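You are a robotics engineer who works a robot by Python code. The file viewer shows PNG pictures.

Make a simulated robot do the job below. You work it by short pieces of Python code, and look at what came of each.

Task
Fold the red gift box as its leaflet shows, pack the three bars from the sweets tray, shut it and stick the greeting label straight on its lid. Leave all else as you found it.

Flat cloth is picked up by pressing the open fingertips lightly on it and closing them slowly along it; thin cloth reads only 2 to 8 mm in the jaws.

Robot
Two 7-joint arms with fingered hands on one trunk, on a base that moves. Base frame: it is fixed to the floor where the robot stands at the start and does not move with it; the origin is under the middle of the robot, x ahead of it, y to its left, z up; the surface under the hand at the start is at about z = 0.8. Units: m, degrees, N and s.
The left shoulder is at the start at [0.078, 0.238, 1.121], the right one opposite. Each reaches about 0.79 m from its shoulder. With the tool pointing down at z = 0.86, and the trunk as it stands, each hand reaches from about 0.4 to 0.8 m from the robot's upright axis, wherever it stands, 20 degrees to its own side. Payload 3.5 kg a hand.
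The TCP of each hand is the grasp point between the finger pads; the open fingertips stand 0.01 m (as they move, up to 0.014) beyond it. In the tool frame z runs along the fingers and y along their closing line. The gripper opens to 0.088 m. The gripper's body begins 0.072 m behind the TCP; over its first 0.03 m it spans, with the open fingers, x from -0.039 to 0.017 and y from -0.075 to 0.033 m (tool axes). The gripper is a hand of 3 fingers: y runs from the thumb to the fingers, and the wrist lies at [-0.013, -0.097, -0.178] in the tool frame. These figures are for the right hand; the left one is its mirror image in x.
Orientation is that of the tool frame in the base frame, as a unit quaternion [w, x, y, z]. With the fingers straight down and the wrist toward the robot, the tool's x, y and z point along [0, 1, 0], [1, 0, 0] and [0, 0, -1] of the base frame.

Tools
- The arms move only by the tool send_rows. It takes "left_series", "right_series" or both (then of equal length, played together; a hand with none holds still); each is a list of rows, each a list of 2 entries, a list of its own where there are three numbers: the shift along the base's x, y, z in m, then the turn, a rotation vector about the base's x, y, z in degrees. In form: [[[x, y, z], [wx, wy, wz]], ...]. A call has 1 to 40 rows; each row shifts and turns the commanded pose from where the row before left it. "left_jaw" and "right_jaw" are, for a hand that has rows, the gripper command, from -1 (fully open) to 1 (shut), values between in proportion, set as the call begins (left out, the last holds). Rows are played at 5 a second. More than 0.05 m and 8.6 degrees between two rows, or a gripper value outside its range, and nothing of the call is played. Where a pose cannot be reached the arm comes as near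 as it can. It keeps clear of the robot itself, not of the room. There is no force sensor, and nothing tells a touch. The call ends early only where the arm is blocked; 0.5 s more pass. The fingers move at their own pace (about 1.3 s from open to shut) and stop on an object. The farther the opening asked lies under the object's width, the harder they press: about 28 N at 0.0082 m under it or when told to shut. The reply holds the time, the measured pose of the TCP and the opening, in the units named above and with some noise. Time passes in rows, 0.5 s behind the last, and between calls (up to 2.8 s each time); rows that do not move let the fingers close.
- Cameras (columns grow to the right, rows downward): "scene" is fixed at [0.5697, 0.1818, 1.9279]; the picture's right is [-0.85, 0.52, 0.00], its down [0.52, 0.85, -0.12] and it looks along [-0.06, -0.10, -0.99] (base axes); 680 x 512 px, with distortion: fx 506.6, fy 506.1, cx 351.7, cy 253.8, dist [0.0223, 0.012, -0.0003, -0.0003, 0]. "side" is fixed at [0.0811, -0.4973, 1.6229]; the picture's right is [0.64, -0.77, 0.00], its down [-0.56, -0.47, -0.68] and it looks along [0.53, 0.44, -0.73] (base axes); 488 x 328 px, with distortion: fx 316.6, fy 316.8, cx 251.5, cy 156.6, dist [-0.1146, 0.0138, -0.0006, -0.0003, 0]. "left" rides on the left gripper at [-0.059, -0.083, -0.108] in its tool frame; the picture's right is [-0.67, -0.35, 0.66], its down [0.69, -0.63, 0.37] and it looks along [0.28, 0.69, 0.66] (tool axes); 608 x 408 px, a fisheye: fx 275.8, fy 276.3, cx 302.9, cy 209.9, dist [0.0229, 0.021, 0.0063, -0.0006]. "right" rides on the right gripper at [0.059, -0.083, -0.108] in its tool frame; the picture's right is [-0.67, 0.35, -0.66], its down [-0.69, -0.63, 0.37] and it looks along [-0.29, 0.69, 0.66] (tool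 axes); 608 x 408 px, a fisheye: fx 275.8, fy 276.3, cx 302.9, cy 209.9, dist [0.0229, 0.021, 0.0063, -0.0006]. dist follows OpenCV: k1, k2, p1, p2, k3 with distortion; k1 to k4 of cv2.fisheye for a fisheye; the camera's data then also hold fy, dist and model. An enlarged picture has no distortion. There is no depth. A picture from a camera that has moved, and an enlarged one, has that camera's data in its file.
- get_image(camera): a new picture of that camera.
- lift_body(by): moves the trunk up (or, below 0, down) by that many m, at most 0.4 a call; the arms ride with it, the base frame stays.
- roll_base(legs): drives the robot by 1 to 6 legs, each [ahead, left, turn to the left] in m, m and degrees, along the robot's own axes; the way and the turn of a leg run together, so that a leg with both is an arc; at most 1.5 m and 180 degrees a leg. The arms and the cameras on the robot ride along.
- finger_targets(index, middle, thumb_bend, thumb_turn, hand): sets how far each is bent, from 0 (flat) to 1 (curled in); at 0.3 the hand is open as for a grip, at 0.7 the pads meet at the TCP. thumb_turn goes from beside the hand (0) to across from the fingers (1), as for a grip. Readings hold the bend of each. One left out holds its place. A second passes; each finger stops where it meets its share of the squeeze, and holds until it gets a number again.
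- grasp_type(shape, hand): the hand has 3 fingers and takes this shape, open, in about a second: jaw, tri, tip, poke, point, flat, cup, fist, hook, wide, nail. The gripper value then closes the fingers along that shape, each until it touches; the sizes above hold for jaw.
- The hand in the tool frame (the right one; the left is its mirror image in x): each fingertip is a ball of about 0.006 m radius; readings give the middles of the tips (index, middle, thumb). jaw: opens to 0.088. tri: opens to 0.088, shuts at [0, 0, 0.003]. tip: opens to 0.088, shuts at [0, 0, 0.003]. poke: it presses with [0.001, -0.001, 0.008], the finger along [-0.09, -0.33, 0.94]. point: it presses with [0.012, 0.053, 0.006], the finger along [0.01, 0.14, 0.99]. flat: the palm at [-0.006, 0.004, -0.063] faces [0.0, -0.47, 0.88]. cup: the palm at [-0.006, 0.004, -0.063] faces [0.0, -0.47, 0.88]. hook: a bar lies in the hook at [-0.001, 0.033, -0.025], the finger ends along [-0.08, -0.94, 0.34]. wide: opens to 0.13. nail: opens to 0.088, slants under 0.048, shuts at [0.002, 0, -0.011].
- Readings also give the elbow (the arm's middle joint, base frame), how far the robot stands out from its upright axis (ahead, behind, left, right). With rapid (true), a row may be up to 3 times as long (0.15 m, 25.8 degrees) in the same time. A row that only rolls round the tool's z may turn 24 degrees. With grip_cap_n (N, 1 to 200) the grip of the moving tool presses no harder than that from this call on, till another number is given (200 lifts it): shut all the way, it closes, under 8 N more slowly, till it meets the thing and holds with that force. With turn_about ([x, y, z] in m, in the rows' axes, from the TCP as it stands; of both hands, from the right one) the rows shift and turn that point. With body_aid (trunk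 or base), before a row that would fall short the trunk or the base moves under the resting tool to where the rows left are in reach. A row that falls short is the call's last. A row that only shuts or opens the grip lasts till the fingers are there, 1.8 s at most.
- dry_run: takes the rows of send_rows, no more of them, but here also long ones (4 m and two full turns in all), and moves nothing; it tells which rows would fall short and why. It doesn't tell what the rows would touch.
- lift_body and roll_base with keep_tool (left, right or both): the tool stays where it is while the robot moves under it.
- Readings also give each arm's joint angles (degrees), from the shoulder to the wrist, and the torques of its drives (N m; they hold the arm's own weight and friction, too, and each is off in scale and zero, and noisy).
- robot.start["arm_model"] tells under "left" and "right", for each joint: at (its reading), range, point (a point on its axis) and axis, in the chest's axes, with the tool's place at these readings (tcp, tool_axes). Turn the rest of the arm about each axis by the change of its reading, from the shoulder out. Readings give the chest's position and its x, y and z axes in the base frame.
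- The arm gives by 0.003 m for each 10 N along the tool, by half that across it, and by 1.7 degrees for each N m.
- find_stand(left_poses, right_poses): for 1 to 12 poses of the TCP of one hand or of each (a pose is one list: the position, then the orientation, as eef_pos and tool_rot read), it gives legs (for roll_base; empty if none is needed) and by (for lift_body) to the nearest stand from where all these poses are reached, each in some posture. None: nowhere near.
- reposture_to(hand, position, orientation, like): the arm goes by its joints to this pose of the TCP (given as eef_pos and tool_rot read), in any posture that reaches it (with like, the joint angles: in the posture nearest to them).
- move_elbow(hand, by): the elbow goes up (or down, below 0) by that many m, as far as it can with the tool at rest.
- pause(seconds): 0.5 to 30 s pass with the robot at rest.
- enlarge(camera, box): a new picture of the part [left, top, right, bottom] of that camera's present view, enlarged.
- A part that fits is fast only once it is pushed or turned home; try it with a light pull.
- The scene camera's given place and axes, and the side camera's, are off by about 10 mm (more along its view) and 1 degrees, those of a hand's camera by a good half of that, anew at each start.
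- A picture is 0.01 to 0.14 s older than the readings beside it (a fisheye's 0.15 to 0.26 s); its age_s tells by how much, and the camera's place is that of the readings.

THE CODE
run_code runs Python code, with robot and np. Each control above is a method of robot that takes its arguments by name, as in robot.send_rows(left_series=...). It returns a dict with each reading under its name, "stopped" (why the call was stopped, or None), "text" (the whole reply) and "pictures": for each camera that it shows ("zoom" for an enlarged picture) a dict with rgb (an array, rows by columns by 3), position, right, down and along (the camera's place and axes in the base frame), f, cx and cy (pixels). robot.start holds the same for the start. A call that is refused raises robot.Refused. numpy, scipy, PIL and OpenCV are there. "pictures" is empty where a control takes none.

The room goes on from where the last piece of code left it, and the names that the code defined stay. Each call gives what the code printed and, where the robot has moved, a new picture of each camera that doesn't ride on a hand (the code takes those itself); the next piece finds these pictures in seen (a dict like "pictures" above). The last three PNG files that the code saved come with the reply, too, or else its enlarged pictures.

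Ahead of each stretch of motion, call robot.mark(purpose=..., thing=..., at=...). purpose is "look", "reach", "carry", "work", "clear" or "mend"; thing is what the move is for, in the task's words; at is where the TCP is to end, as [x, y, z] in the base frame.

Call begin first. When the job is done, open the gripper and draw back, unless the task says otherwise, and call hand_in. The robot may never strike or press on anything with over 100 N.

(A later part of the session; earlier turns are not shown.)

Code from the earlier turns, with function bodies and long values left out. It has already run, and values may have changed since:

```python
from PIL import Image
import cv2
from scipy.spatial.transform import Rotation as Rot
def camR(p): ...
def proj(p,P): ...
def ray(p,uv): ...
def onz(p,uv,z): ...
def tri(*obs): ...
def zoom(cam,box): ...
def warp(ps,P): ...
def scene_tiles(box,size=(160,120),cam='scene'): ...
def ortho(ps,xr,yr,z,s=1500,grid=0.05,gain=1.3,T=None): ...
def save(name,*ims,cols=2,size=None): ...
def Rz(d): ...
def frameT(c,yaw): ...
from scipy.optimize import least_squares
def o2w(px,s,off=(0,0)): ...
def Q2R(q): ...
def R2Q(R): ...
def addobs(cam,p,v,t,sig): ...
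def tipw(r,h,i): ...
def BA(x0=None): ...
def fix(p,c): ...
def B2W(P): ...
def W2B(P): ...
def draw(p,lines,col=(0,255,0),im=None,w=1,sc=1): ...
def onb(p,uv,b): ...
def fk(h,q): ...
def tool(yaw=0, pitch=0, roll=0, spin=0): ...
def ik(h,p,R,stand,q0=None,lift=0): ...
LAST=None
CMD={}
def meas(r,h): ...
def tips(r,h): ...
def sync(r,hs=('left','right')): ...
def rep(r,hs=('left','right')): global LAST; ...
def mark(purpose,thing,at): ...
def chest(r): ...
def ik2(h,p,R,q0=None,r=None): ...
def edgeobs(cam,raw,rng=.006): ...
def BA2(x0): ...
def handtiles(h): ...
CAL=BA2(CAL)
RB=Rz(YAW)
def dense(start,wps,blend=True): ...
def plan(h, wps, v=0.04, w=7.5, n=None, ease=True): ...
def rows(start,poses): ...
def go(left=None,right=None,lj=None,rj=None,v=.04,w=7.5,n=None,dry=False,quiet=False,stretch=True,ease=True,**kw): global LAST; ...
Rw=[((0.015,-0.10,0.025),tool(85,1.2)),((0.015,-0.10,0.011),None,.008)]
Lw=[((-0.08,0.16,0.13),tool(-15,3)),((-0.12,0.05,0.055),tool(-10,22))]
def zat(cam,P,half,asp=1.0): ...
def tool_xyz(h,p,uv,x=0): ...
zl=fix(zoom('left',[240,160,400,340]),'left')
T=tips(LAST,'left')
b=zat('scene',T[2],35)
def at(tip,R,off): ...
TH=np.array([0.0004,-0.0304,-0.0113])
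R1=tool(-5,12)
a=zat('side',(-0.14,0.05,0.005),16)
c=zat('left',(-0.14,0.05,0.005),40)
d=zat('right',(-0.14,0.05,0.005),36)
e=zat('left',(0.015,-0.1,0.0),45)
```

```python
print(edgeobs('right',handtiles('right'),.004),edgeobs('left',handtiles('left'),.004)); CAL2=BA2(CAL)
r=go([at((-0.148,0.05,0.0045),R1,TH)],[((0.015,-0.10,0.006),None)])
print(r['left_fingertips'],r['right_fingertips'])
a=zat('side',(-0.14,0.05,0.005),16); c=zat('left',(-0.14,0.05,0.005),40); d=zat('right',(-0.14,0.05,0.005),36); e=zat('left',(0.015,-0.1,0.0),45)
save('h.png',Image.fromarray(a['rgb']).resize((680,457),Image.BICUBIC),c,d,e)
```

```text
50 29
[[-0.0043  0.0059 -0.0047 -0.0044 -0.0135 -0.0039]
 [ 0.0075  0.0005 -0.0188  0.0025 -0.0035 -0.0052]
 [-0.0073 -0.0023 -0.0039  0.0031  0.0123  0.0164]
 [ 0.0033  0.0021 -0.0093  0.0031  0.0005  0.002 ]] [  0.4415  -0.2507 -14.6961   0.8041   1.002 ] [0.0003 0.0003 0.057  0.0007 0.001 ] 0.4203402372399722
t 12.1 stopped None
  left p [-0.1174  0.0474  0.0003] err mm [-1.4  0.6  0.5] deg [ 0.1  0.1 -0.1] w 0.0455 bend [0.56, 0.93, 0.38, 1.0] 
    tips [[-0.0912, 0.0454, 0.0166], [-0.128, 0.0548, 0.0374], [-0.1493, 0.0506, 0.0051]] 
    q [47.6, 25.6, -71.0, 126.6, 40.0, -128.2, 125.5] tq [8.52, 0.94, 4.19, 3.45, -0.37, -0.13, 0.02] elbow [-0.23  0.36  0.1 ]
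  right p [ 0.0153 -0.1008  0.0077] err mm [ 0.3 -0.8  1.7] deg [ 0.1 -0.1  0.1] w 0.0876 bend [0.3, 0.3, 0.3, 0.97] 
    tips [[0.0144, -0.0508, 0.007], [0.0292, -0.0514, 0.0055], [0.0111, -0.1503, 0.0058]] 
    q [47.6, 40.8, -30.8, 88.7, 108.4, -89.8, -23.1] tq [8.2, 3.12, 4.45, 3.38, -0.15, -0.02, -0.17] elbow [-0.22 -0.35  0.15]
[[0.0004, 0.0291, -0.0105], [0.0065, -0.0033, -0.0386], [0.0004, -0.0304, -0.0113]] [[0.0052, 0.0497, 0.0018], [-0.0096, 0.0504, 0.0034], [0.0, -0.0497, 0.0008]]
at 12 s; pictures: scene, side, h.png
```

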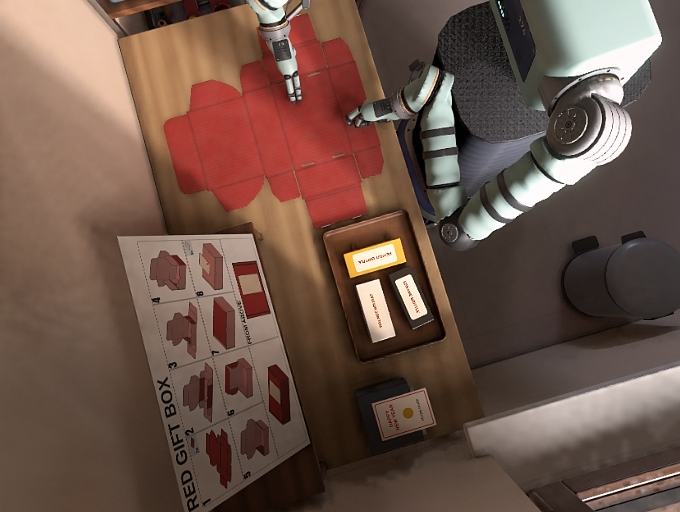

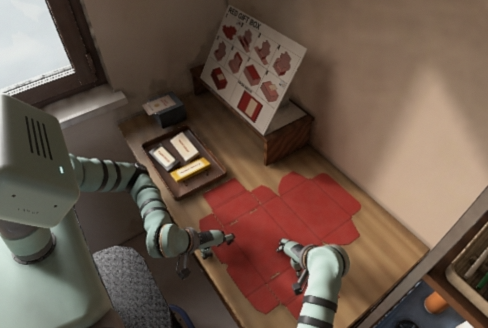

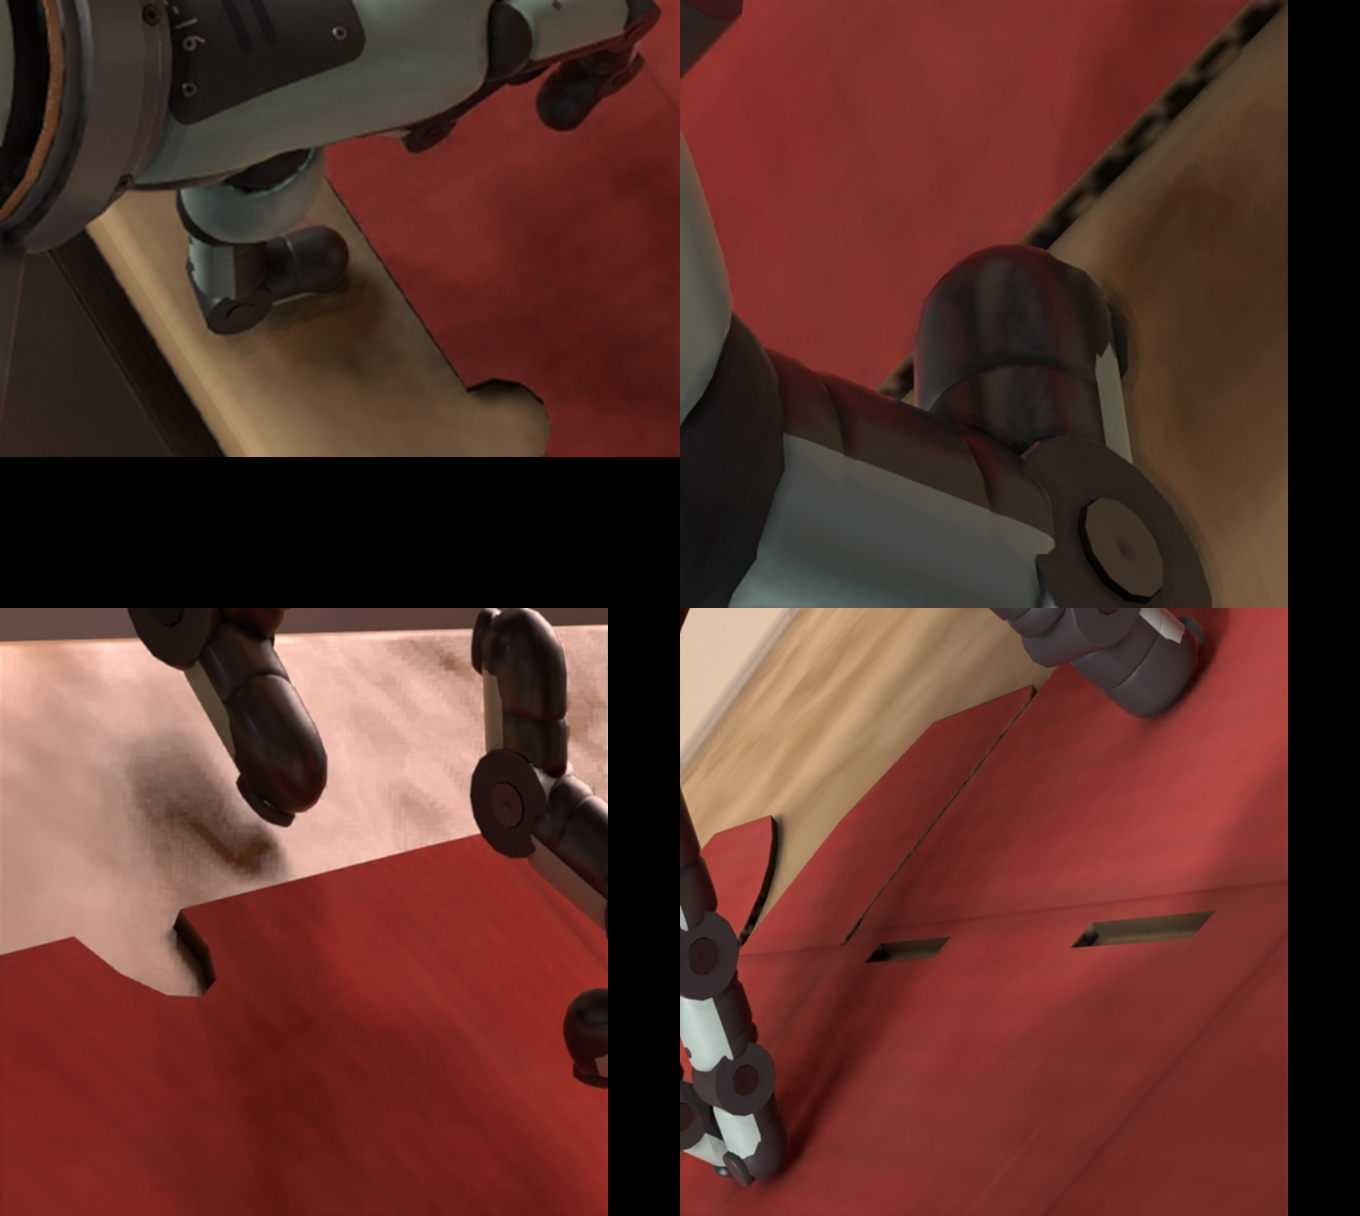

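```python
oldW={h:(B2W(CMD[h][0]),RB@CMD[h][1]) for h in CMD}
ZPRI=[.8028,.0004]; CAL=BA2(CAL2)
ZT=0.800; C0=np.array([CAL[24],CAL[25],ZT]); YAW=CAL[26]; RB=Rz(YAW)
for h in CMD: CMD[h]=(W2B(oldW[h][0]),RB.T@oldW[h][1])
mark('work','front wall of the red gift box',at((-0.136,0.05,0.005),R1,TH)[0])
r=go([at((-0.146,0.05,0.005),R1,TH),at((-0.136,0.05,0.005),R1,TH)],[(CMD['right'][0]-[0,0,.001],None)],v=.004)
def looknail(P=(-0.137,0.05,0.008)):
    a=zat('side',P,16); c=zat('left',P,45); d=zat('right',P,40)
    save('h.png',Image.fromarray(a['rgb']).resize((680,457),Image.BICUBIC),c,d,robot.get_image(camera='left')['pictures']['left'])
print(r['left_fingertips']); looknail()
```

```text
[[-0.0044  0.0059 -0.004  -0.0045 -0.0135 -0.004 ]
 [ 0.0075  0.0009 -0.0182  0.0024 -0.0035 -0.0052]
 [-0.0067 -0.0021 -0.0036  0.0027  0.0117  0.0166]
 [ 0.0029  0.0024 -0.0087  0.0032  0.0003  0.0022]] [  0.4416  -0.2507 -14.6944   0.8032   1.0021] [0.0003 0.0003 0.0572 0.0005 0.001 ] 0.42393753671413487
t 13.6 stopped None
  left p [-0.1054  0.0471  0.0023] err mm [-1.3  0.3  2. ] deg [ 0.1  0.1 -0.1] w 0.0468 bend [0.56, 0.93, 0.38, 1.0] 
    tips [[-0.0791, 0.0451, 0.0186], [-0.1159, 0.0545, 0.0394], [-0.1379, 0.0503, 0.0065]] 
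    q [49.0, 26.4, -70.5, 125.1, 40.0, -125.2, 124.2] tq [9.42, 0.89, 4.99, 2.78, -0.82, -0.31, 0.07] elbow [-0.22  0.35  0.11]
  right p [ 0.0154 -0.1     0.0107] err mm [ 0.6 -0.   2.7] deg [ 0.3 -0.3 -0.1] w 0.0879 bend [0.3, 0.3, 0.3, 0.97] 
    tips [[0.0146, -0.05, 0.0102], [0.0298, -0.0507, 0.0091], [0.011, -0.1495, 0.0085]] 
    q [47.5, 40.7, -30.7, 88.6, 108.3, -89.5, -23.2] tq [6.61, 3.2, 3.03, 3.57, -0.17, -0.27, -0.18] elbow [-0.22 -0.35  0.15]
[[0.0004, 0.0291, -0.0105], [0.0065, -0.0033, -0.0386], [0.0003, -0.0311, -0.0108]]
at 14 s; pictures: scene, side, h.png
```

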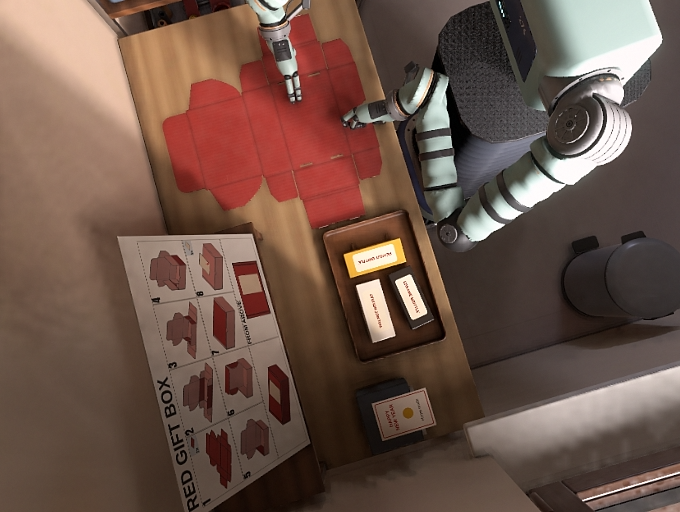

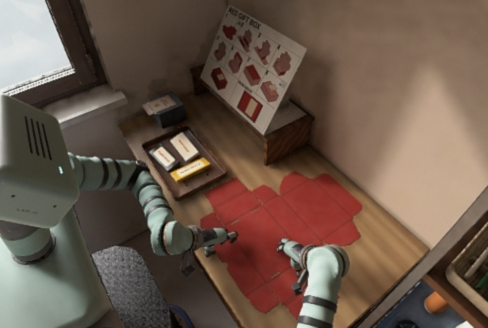

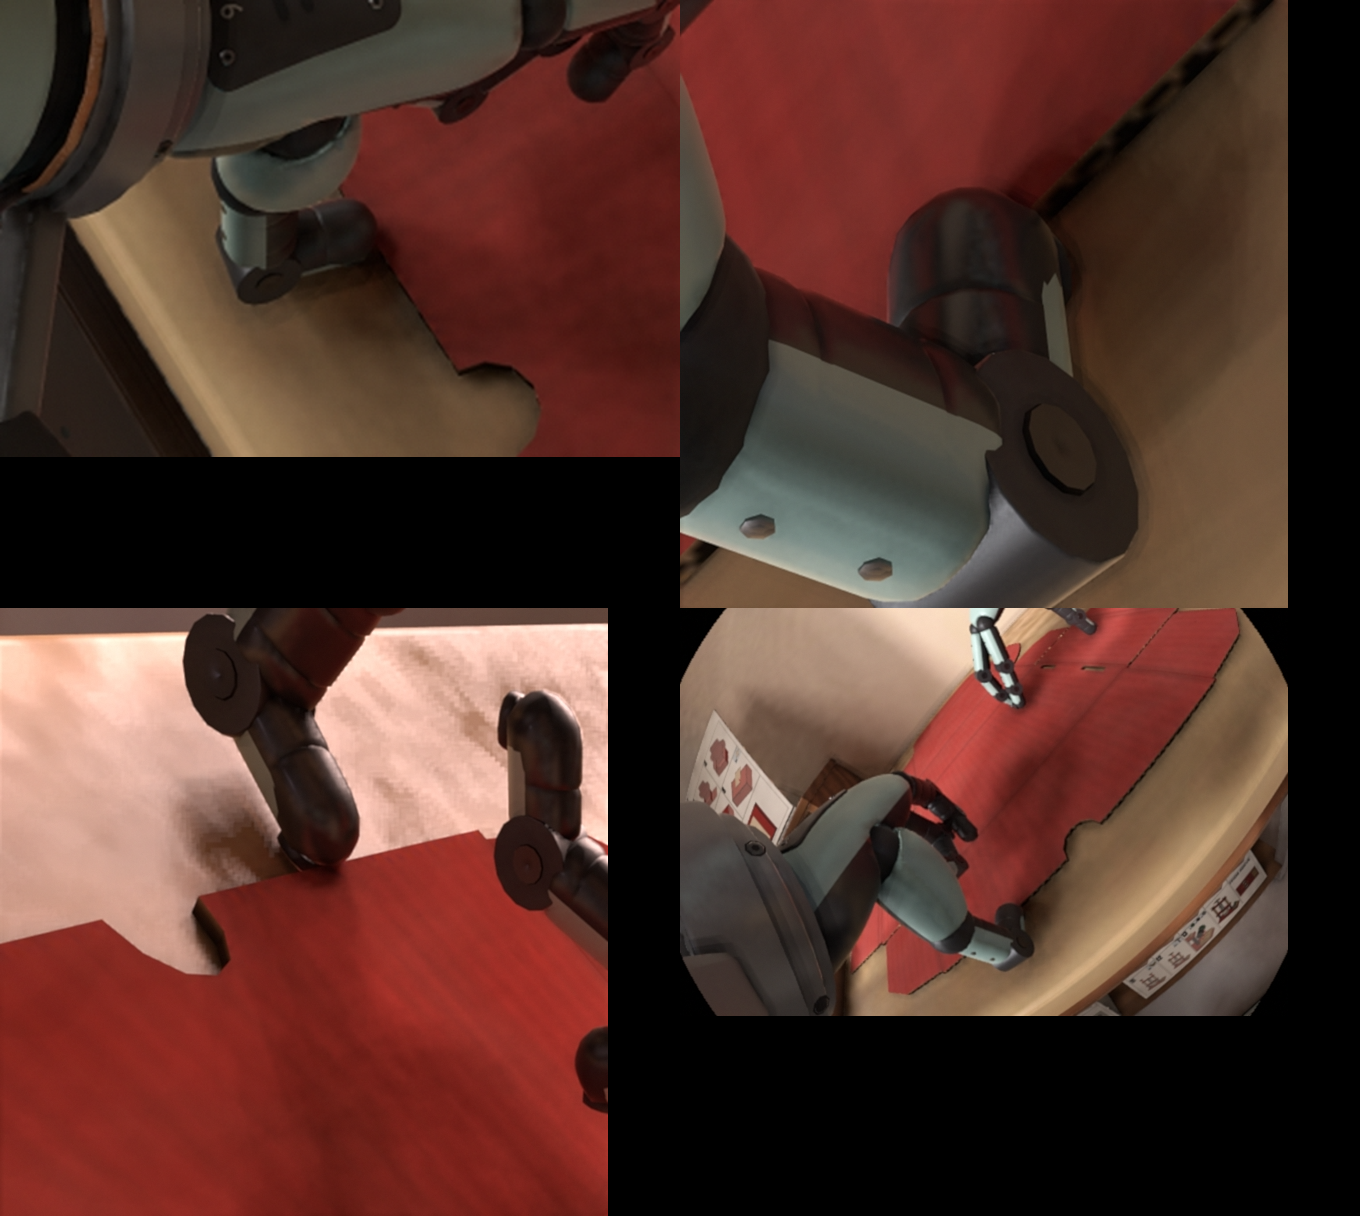

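```python
tip0=CMD['left'][0]+CMD['left'][1]@TH
def arcF(th,dr=0):
    t=np.radians(th); return tip0+np.array([.0677-(.0677-dr)*np.cos(t),0,(.0677-dr)*np.sin(t)])
mark('work','front wall of the red gift box',at(arcF(24),R1,TH)[0])
r=go([at(arcF(t,.0005+.002*t/24),R1,TH) for t in (4,8,12,16,20,24)],[(CMD['right'][0]-[0,0,.0015],None,.0002+.03),(CMD['right'][0]-[0,0,.0015],None)],v=.005)
print(r['left_fingertips']); looknail((-0.13,0.05,0.025))
```

```text
t 15.4 stopped None
  left p [-0.0961  0.049   0.0283] err mm [-0.1  2.2  1.5] deg [ 0.1  0.1 -0.1] w 0.0452 bend [0.56, 0.93, 0.38, 1.0] 
    tips [[-0.0698, 0.047, 0.0446], [-0.1066, 0.0564, 0.0654], [-0.1256, 0.0516, 0.0325]] 
    q [50.3, 25.9, -66.2, 126.8, 45.2, -129.3, 123.5] tq [9.08, 0.53, 4.25, 2.96, -0.42, -0.15, 0.04] elbow [-0.22  0.35  0.11]
  right p [ 0.0157 -0.0985  0.0099] err mm [0.9 1.5 3.4] deg [ 0.5 -0.4 -0.2] w 0.0821 bend [0.3, 0.3, 0.35, 0.97] 
    tips [[0.0151, -0.0485, 0.0095], [0.0294, -0.0483, 0.0082], [0.0114, -0.1493, 0.0081]] 
    q [47.4, 40.6, -30.5, 88.6, 108.1, -89.3, -23.4] tq [4.7, 2.5, 1.8, 2.65, -0.44, -0.73, -0.19] elbow [-0.22 -0.35  0.15]
[[0.0004, 0.0291, -0.0105], [0.0065, -0.0033, -0.0386], [0.0, -0.0282, -0.0102]]
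at 15 s; pictures: scene, side, h.png
```

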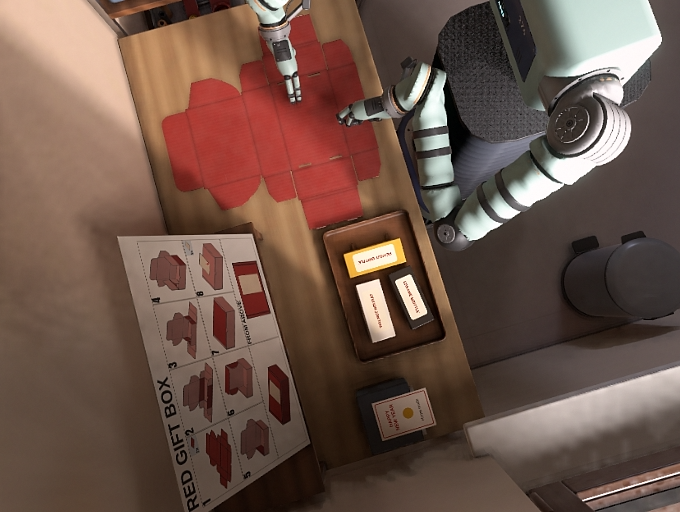

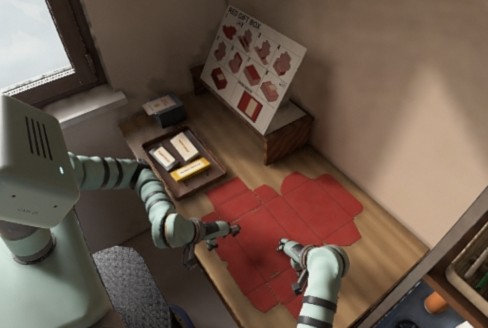

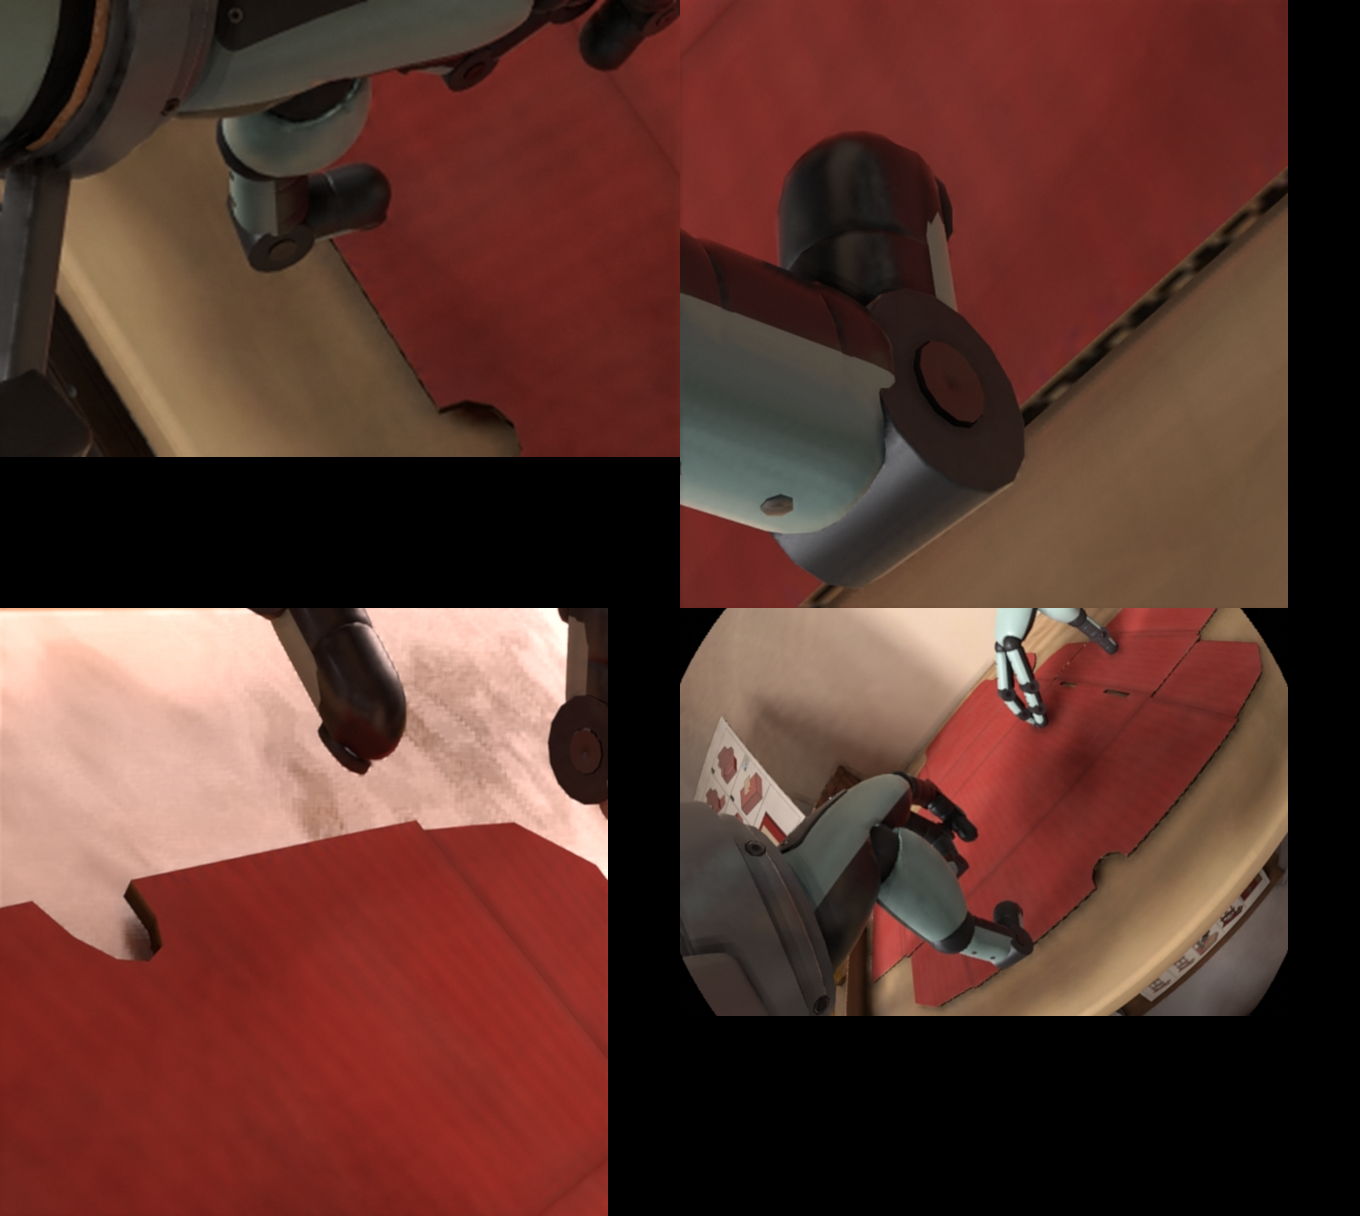

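```python
A0,B0,H0=.0688,.1086,.0680
def mir(P): return [(a,-b) for a,b in P]
def sym(P): return P+mir(P)[::-1]
PAN={'floor':(None,None,None,sym([(-A0,.1056),(-A0,B0),(A0,B0)])),
'F':('floor',(-A0,0),(0,1),sym([(-.1266,0),(-.1285,.006),(-.132,.009),(-.1368,.0105),(-.1368,.1056),(-A0,.1056)])),
'B':('floor',(A0,0),(0,-1),sym([(A0,.1056),(.1368,.1056)])),
'lid':('B',(.1368,0),(0,-1),sym([(.1368,.0976),(.2718,.0976)])),
'tuck':('lid',(.2718,0),(0,-1),sym([(.2718,.0928),(.314,.0928),(.324,.090),(.331,.083),(.3336,.073)]))}
for s,nm in ((1,'L'),(-1,'R')):
    m=(lambda P,s=s:[(a,s*b) for a,b in P]); ear=[(.0722,.1056),(.0722,.167),(.075,.1703),(.1187,.1703),(.1322,.145),(.1348,.1056)]
    PAN['eF'+nm]=('F',(0,s*.1056),(s,0),m([(-a,b) for a,b in ear])); PAN['eB'+nm]=('B',(0,s*.1056),(s,0),m(ear))
    PAN['w'+nm]=('lid',(0,s*.0976),(s,0),m([(.139,.0976),(.1405,.107),(.147,.120),(.160,.133),(.178,.146),(.197,.156),(.244,.156),(.2655,.0976)]))
    PAN['o'+nm]=('floor',(0,s*B0),(s,0),m([(-.070,B0),(-.070,.1772),(.070,.1772),(.070,B0)]))
    PAN['s'+nm]=('o'+nm,(0,s*.1772),(s,0),m([(-.0657,.1772),(-.0657,.1834),(.0657,.1834),(.0657,.1772)]))
    PAN['i'+nm]=('s'+nm,(0,s*.1834),(s,0),m([(-.0657,.1834),(-.063,.25),(-.05,.25),(-.048,.2528),(-.025,.2528),(-.023,.25),(.023,.25),(.025,.2528),(.048,.2528),(.05,.25),(.063,.25),(.0657,.1834)]))
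ZH=.0015
BX={k:0. for k in PAN if k!='floor'}; BX.update(a=0.,b=0.,yaw=0.)
def xf(name,S=None):
    S=S or BX
    if name=='floor': return Rz(S['yaw']),np.array([S['a'],S['b'],ZH])
    par,pt,ax,_=PAN[name]; R,t=xf(par,S); Ri=Rot.from_rotvec(np.radians(S[name])*np.array([*ax,0.])).as_matrix(); pt=np.array([*pt,0.])
    return R@Ri,R@(pt-Ri@pt)+t
def pp(name,a,b,n=0,S=None,**kw):
    S=dict(S or BX,**kw); R,t=xf(name,S); return R@np.array([a,b,n])+t
def outlines(S=None,names=None,n=0):
    out=[]
    for k in names or PAN:
        R,t=xf(k,S); P=np.array([(a,b,n) for a,b in PAN[k][3]]); P=P@R.T+t; out.append(np.vstack([P,P[:1]]))
    return out
def inside(p,P,poly_list):
    pass
def silfit(pics,free,rng=8,iters=3,names=None,S=None):
    # fit red/non-red silhouette edges
    S=dict(S or BX)
    for it in range(iters):
        ob=[]
        for p in pics:
            im=cv2.GaussianBlur(p['rgb'],(0,0),.7).astype(np.float32); red=(im[...,0]-im[...,1])/(im[...,0]+im[...,1]+5); h,w=red.shape
            for k in names or PAN:
                R,t=xf(k,S); Pl=np.array(PAN[k][3]); Pl=np.vstack([Pl,Pl[:1]]); cen=Pl[:-1].mean(0)
                for u,v in zip(Pl[:-1],Pl[1:]):
                    L=np.linalg.norm(v-u)
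                    if L<.012: continue
                    for f in np.linspace(.12,.88,max(2,int(L/.012))):
                        X=np.r_[u+(v-u)*f,0]; W=B2W(np.array([X,X+np.r_[(v-u)/L*.002,0],np.r_[cen,0]])@R.T+t)
                        if ((W-p['position'])@p['along']).min()<.02: continue
                        q=proj(p,W); d=q[1]-q[0]; d/=np.linalg.norm(d)+1e-9; nn=np.array([-d[1],d[0]]); nn*=-np.sign(nn@(q[2]-q[0])+1e-9)
                        mpp=np.linalg.norm(W[0]-p['position'])/p['f']; rr=max(rng*.001/mpp,4)/(1+.5*it); ts=np.linspace(-rr,rr,41); uv=(q[0]+ts[:,None]*nn).astype(np.float32)
                        if uv.min()<1 or uv[:,0].max()>w-2 or uv[:,1].max()>h-2: continue
                        val=cv2.remap(red,uv[None,:,0],uv[None,:,1],cv2.INTER_LINEAR)[0]; hi,lo=np.median(val[:5]),np.median(val[-5:])
                        if hi<.38 or hi-lo<.16 or lo<.08: continue
                        j=np.argmax(val<(hi+lo)/2)
                        if 3<j<38: ob.append((p,k,X,uv[j],nn,mpp))
        def res(x):
            T=dict(S,**dict(zip(free,x))); F={k:xf(k,T) for k in set(o[1] for o in ob)}
            return np.r_[[(proj(p,B2W(F[k][0]@X+F[k][1]))-uv)@nn*mpp*1000 for p,k,X,uv,nn,mpp in ob],[(T[k]-S[k])/(.03 if k in 'ab' else 20) for k in free]]
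        s=least_squares(res,[S[k] for k in free],loss='cauchy',x_scale=[.001 if k in 'ab' else 1 for k in free]); S.update(zip(free,map(float,s.x)))
    print(len(ob),'pts, med mm',np.median(np.abs(s.fun)).round(2),{k:round(S[k],4) for k in free}); return S
def sc(box=(150,10,400,240)): return fix(zoom('scene',box),'scene')
def sd(box=(190,150,380,328)): return fix(zoom('side',box),'side')
BX['yaw']=-2.; BX['a']=.003
ps=[sc(),sd()]; BX=silfit(ps,['a','b','yaw'])
save('h.png',draw(ps[0],outlines()),draw(ps[1],outlines(),sc=1.4))
R2=tool(-5,28); TH=np.array(LAST['left_fingertips'][2])
e=pp('F',-.1368,-.03); print(e, ik2('left',*at(e+[-.012,0,.005],R2,TH)))
go([at(e+[-.014,0.02,.02],R2,TH),at(e+[-.012,0,.005],R2,TH)],dry=True)
```

```text
223 pts, med mm 0.43 {'a': 0.0047, 'b': 0.0004, 'yaw': -1.5908}
[-0.1329 -0.0258  0.0015] (array([  52.,   13.,  -82.,  114.,   24., -131.,  134.]), 0.0, array([-0.22,  0.28,  0.1 ]), array([-0.28, -0.  ,  0.12]))
4 rows: every row is in reach
at 15 s; pictures: scene, side, h.png
```

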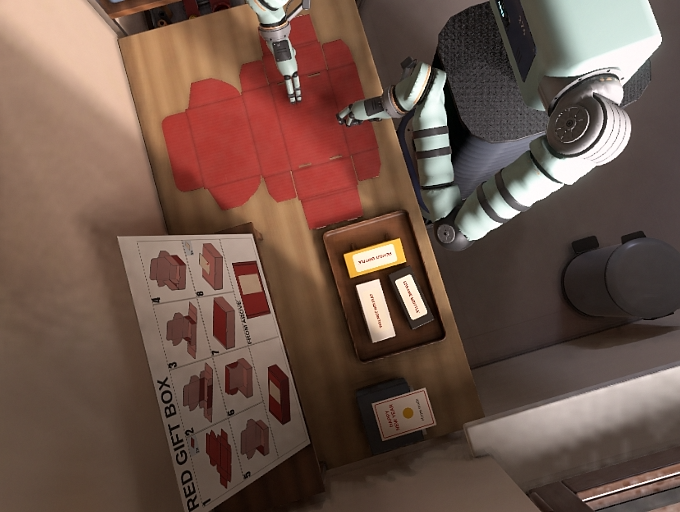

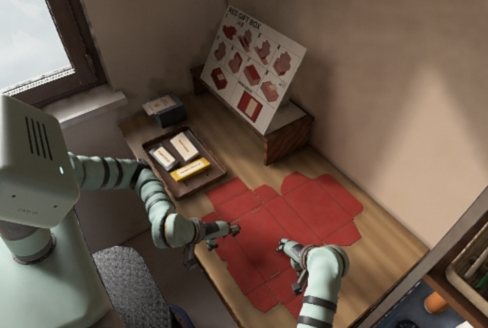

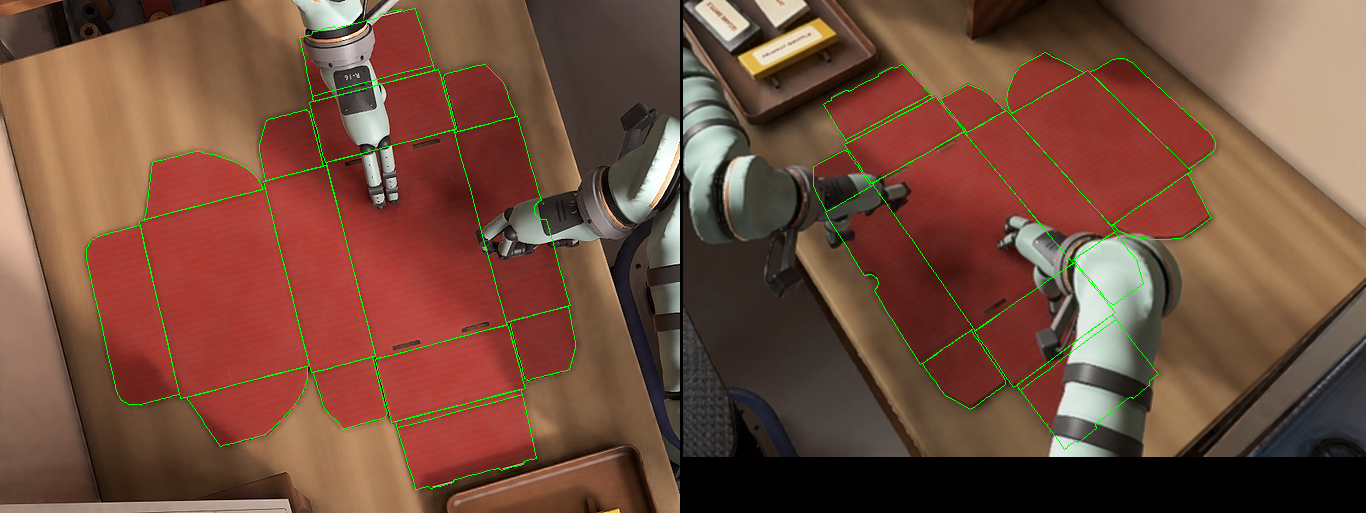

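```python
R2=tool(-2,26)
mark('mend','front wall of the red gift box',at(e+[-.003,0,.004],R2,TH)[0])
r=go([at(e+[-.014,0.02,.018],R2,TH),at(e+[-.012,0,.007],R2,TH),at(e+[-.010,0,.0035],R2,TH)+(.004,),at(e+[-.002,0,.0035],R2,TH)+(.003,)])
print(r['left_fingertips'])
a0=zat('right',e,30); b0=zat('left',e,40)
tip0=CMD['left'][0]+CMD['left'][1]@TH
mark('work','front wall of the red gift box',at(arcF(8),R2,TH)[0])
r=go([at(arcF(t,.001*t/8),R2,TH) for t in (2,4,6,8)],v=.0018)
print(r['left_fingertips'])
save('h.png',a0,b0,zat('right',e,30),zat('left',e,40))
```

```text
t 17.4 stopped None
  left p [-0.1063 -0.0255  0.0105] err mm [-1.2  1.3  2.3] deg [ 0.   0.1 -0.1] w 0.0467 bend [0.56, 0.93, 0.38, 1.0] 
    tips [[-0.0847, -0.0259, 0.0327], [-0.1259, -0.0183, 0.0438], [-0.1379, -0.0241, 0.008]] 
    q [51.5, 11.4, -79.0, 112.6, 26.5, -133.1, 133.6] tq [8.89, -0.89, 4.5, 2.62, -0.69, -0.22, 0.09] elbow [-0.22  0.27  0.09]
[[0.0004, 0.0291, -0.0105], [0.0065, -0.0033, -0.0386], [0.0002, -0.0295, -0.0116]]
t 19.7 stopped None
  left p [-0.1037 -0.0241  0.02  ] err mm [-0.2  2.7  2.5] deg [ 0.1 -0.1 -0.2] w 0.0446 bend [0.56, 0.93, 0.38, 1.0] 
    tips [[-0.0821, -0.0246, 0.0422], [-0.1233, -0.0169, 0.0532], [-0.1333, -0.0229, 0.0181]] 
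    q [51.5, 11.2, -77.6, 113.4, 27.0, -133.9, 132.4] tq [8.61, -1.45, 4.09, 3.37, -0.45, -0.23, 0.04] elbow [-0.22  0.28  0.1 ]
[[0.0004, 0.0291, -0.0105], [0.0065, -0.0033, -0.0386], [0.0001, -0.0275, -0.0114]]
at 20 s; pictures: scene, side, h.png
```

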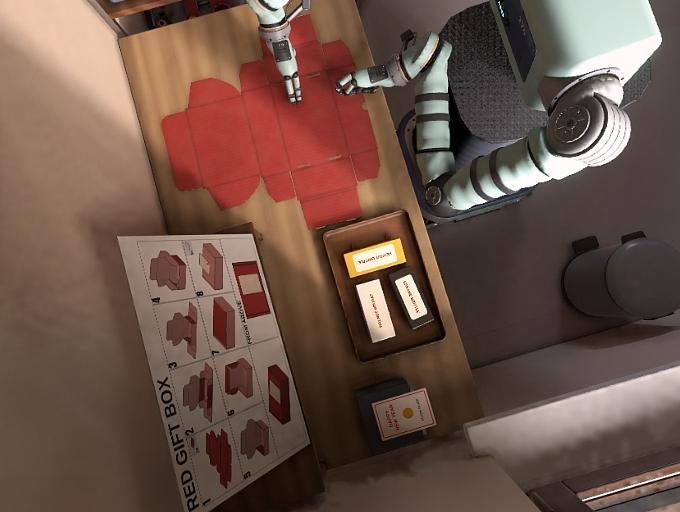

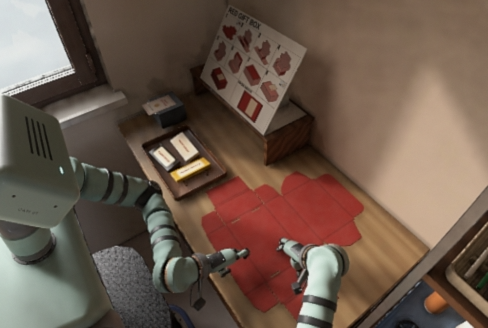

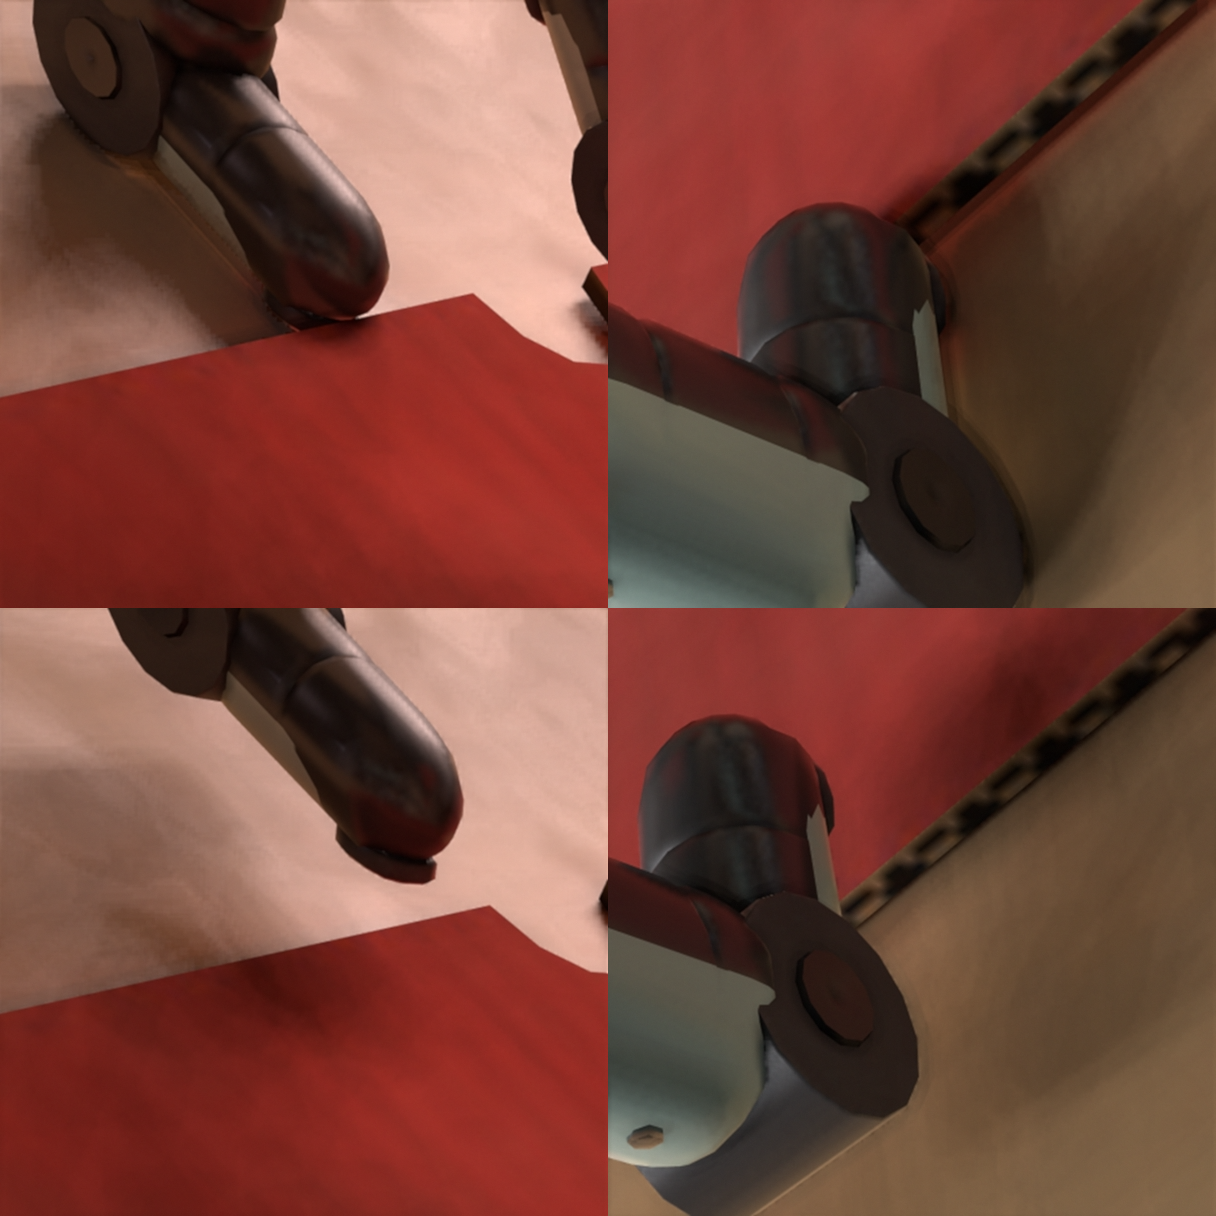

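```python
ps=[sc(),sd()]; BX=silfit(ps,['a','b','yaw'])
tl=[fix(t,'scene') for t in scene_tiles([300,0,460,330])]
o1=ortho(tl,(-0.22,-0.10),(-0.33,0.35),0.8,s=2000,T=lambda P:B2W(P-[0,0,.8]),grid=0.02)
tl=[fix(t,'left') for t in handtiles('left')]; o2=ortho(tl,(-0.22,-0.10),(-0.33,0.35),0.8,s=2000,T=lambda P:B2W(P-[0,0,.8]),grid=0.02)
tl=[fix(t,'side') for t in scene_tiles([130,150,330,328],size=(110,74),cam='side')]; o3=ortho(tl,(-0.22,-0.10),(-0.33,0.35),0.8,s=2000,T=lambda P:B2W(P-[0,0,.8]),grid=0.02)
save('h.png',o1,o2,o3,cols=1)
save('g.png',robot.get_image(camera='left')['pictures']['left'],robot.get_image(camera='right')['pictures']['right'])
```

```text
220 pts, med mm 0.41 {'a': 0.0058, 'b': 0.0007, 'yaw': -1.9542}
at 26 s; pictures: h.png, g.png
```

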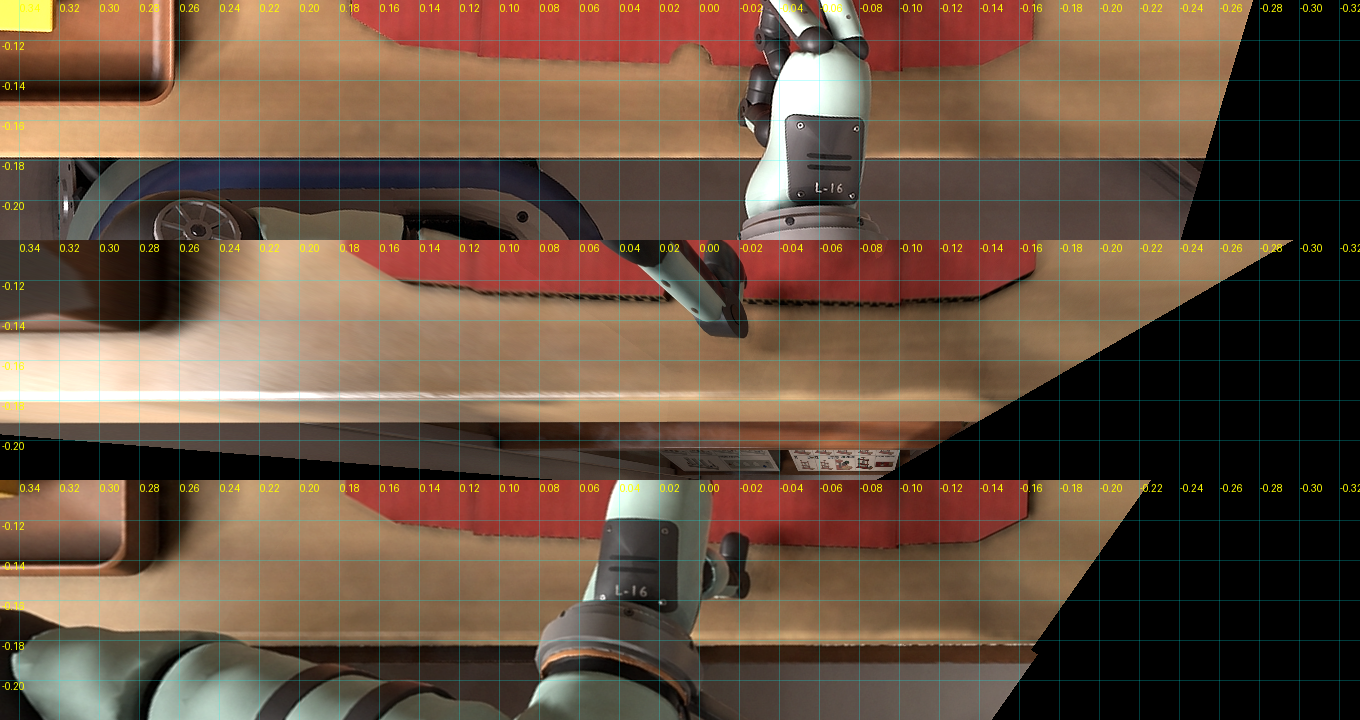

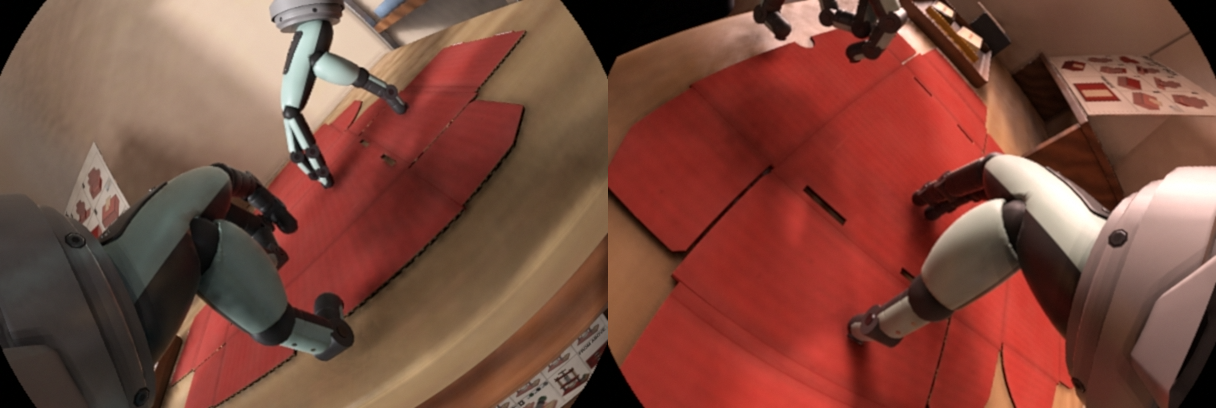

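```python
mark('carry','red gift box',CMD['right'][0]+[-.14,0,0])
r0=go(right=[(CMD['right'][0]+[0,0,.002],None)])
r=robot.roll_base(legs=[[-0.14,-0.004,0]])
dp=meas(r,'right')[0]-meas(r0,'right')[0]; dp[2]=0
dyaw=r['robot x, y, heading'][2]-r0['robot x, y, heading'][2]
CMD['right']=(CMD['right'][0]+dp,Rz(dyaw)@CMD['right'][1]); sync(r,['left']); rep(r); print(dp,dyaw,r['text'][:150])
BX['a']+=dp[0]; BX['b']+=dp[1]
ps=[sc((200,0,460,230)),sd((150,170,350,328))]; BX=silfit(ps,['a','b','yaw'],rng=12)
save('h.png',draw(ps[0],outlines()),draw(ps[1],outlines(),sc=1.4),robot.get_image(camera='left')['pictures']['left'],robot.get_image(camera='right')['pictures']['right'])
```

```text
t 27.0 stopped None
  right p [ 0.0162 -0.0985  0.0119] err mm [1.4 1.4 3.4] deg [ 0.1 -0.2 -0. ] w 0.0776 bend [0.3, 0.3, 0.38, 0.97] 
    tips [[0.0154, -0.0485, 0.0112], [0.0292, -0.0496, 0.0104], [0.0112, -0.1449, 0.0091]] 
    q [47.7, 40.7, -30.8, 88.6, 108.3, -89.7, -23.0] tq [6.55, 4.2, 2.57, 2.68, -0.6, -0.65, -0.09] elbow [-0.23 -0.35  0.15]
t 29.0 stopped None
  left p [-0.2445 -0.0289  0.0193] err mm [0. 0. 0.] deg [0. 0. 0.] w 0.0452 bend [0.56, 0.93, 0.38, 1.0] 
    tips [[-0.2229, -0.0294, 0.0415], [-0.2641, -0.0217, 0.0525], [-0.274, -0.0273, 0.016]] 
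    q [51.5, 11.2, -77.6, 113.5, 27.0, -134.0, 132.4] tq [8.51, -1.34, 4.32, 3.51, -0.49, -0.27, 0.04] elbow [-0.37  0.27  0.09]
  right p [-0.1252 -0.1051  0.0112] err mm [1.4 1.4 2.7] deg [ 0.6 -0.2  0.2] w 0.0829 bend [0.3, 0.31, 0.34, 0.97] 
    tips [[-0.1262, -0.0551, 0.0109], [-0.1125, -0.0563, 0.0088], [-0.1303, -0.1547, 0.0085]] 
    q [47.4, 40.7, -30.5, 88.7, 108.7, -89.6, -23.6] tq [6.94, 3.49, 3.31, 2.86, -0.62, -0.22, -0.16] elbow [-0.37 -0.35  0.15]
[-0.1415 -0.0066  0.    ] -0.09999999999999964 time_s: 29.0
left_eef_pos: [0.1978, -0.2166, 0.8193]
left_tool_rot: [0.181, 0.783, 0.58, 0.135]
left_width: 0.0452
left_shape: nail
left_bend: [0.56, 
18 pts, med mm 1.45 {'a': -0.1311, 'b': 0.0031, 'yaw': -4.0281}
at 29 s; pictures: scene, side, h.png
```

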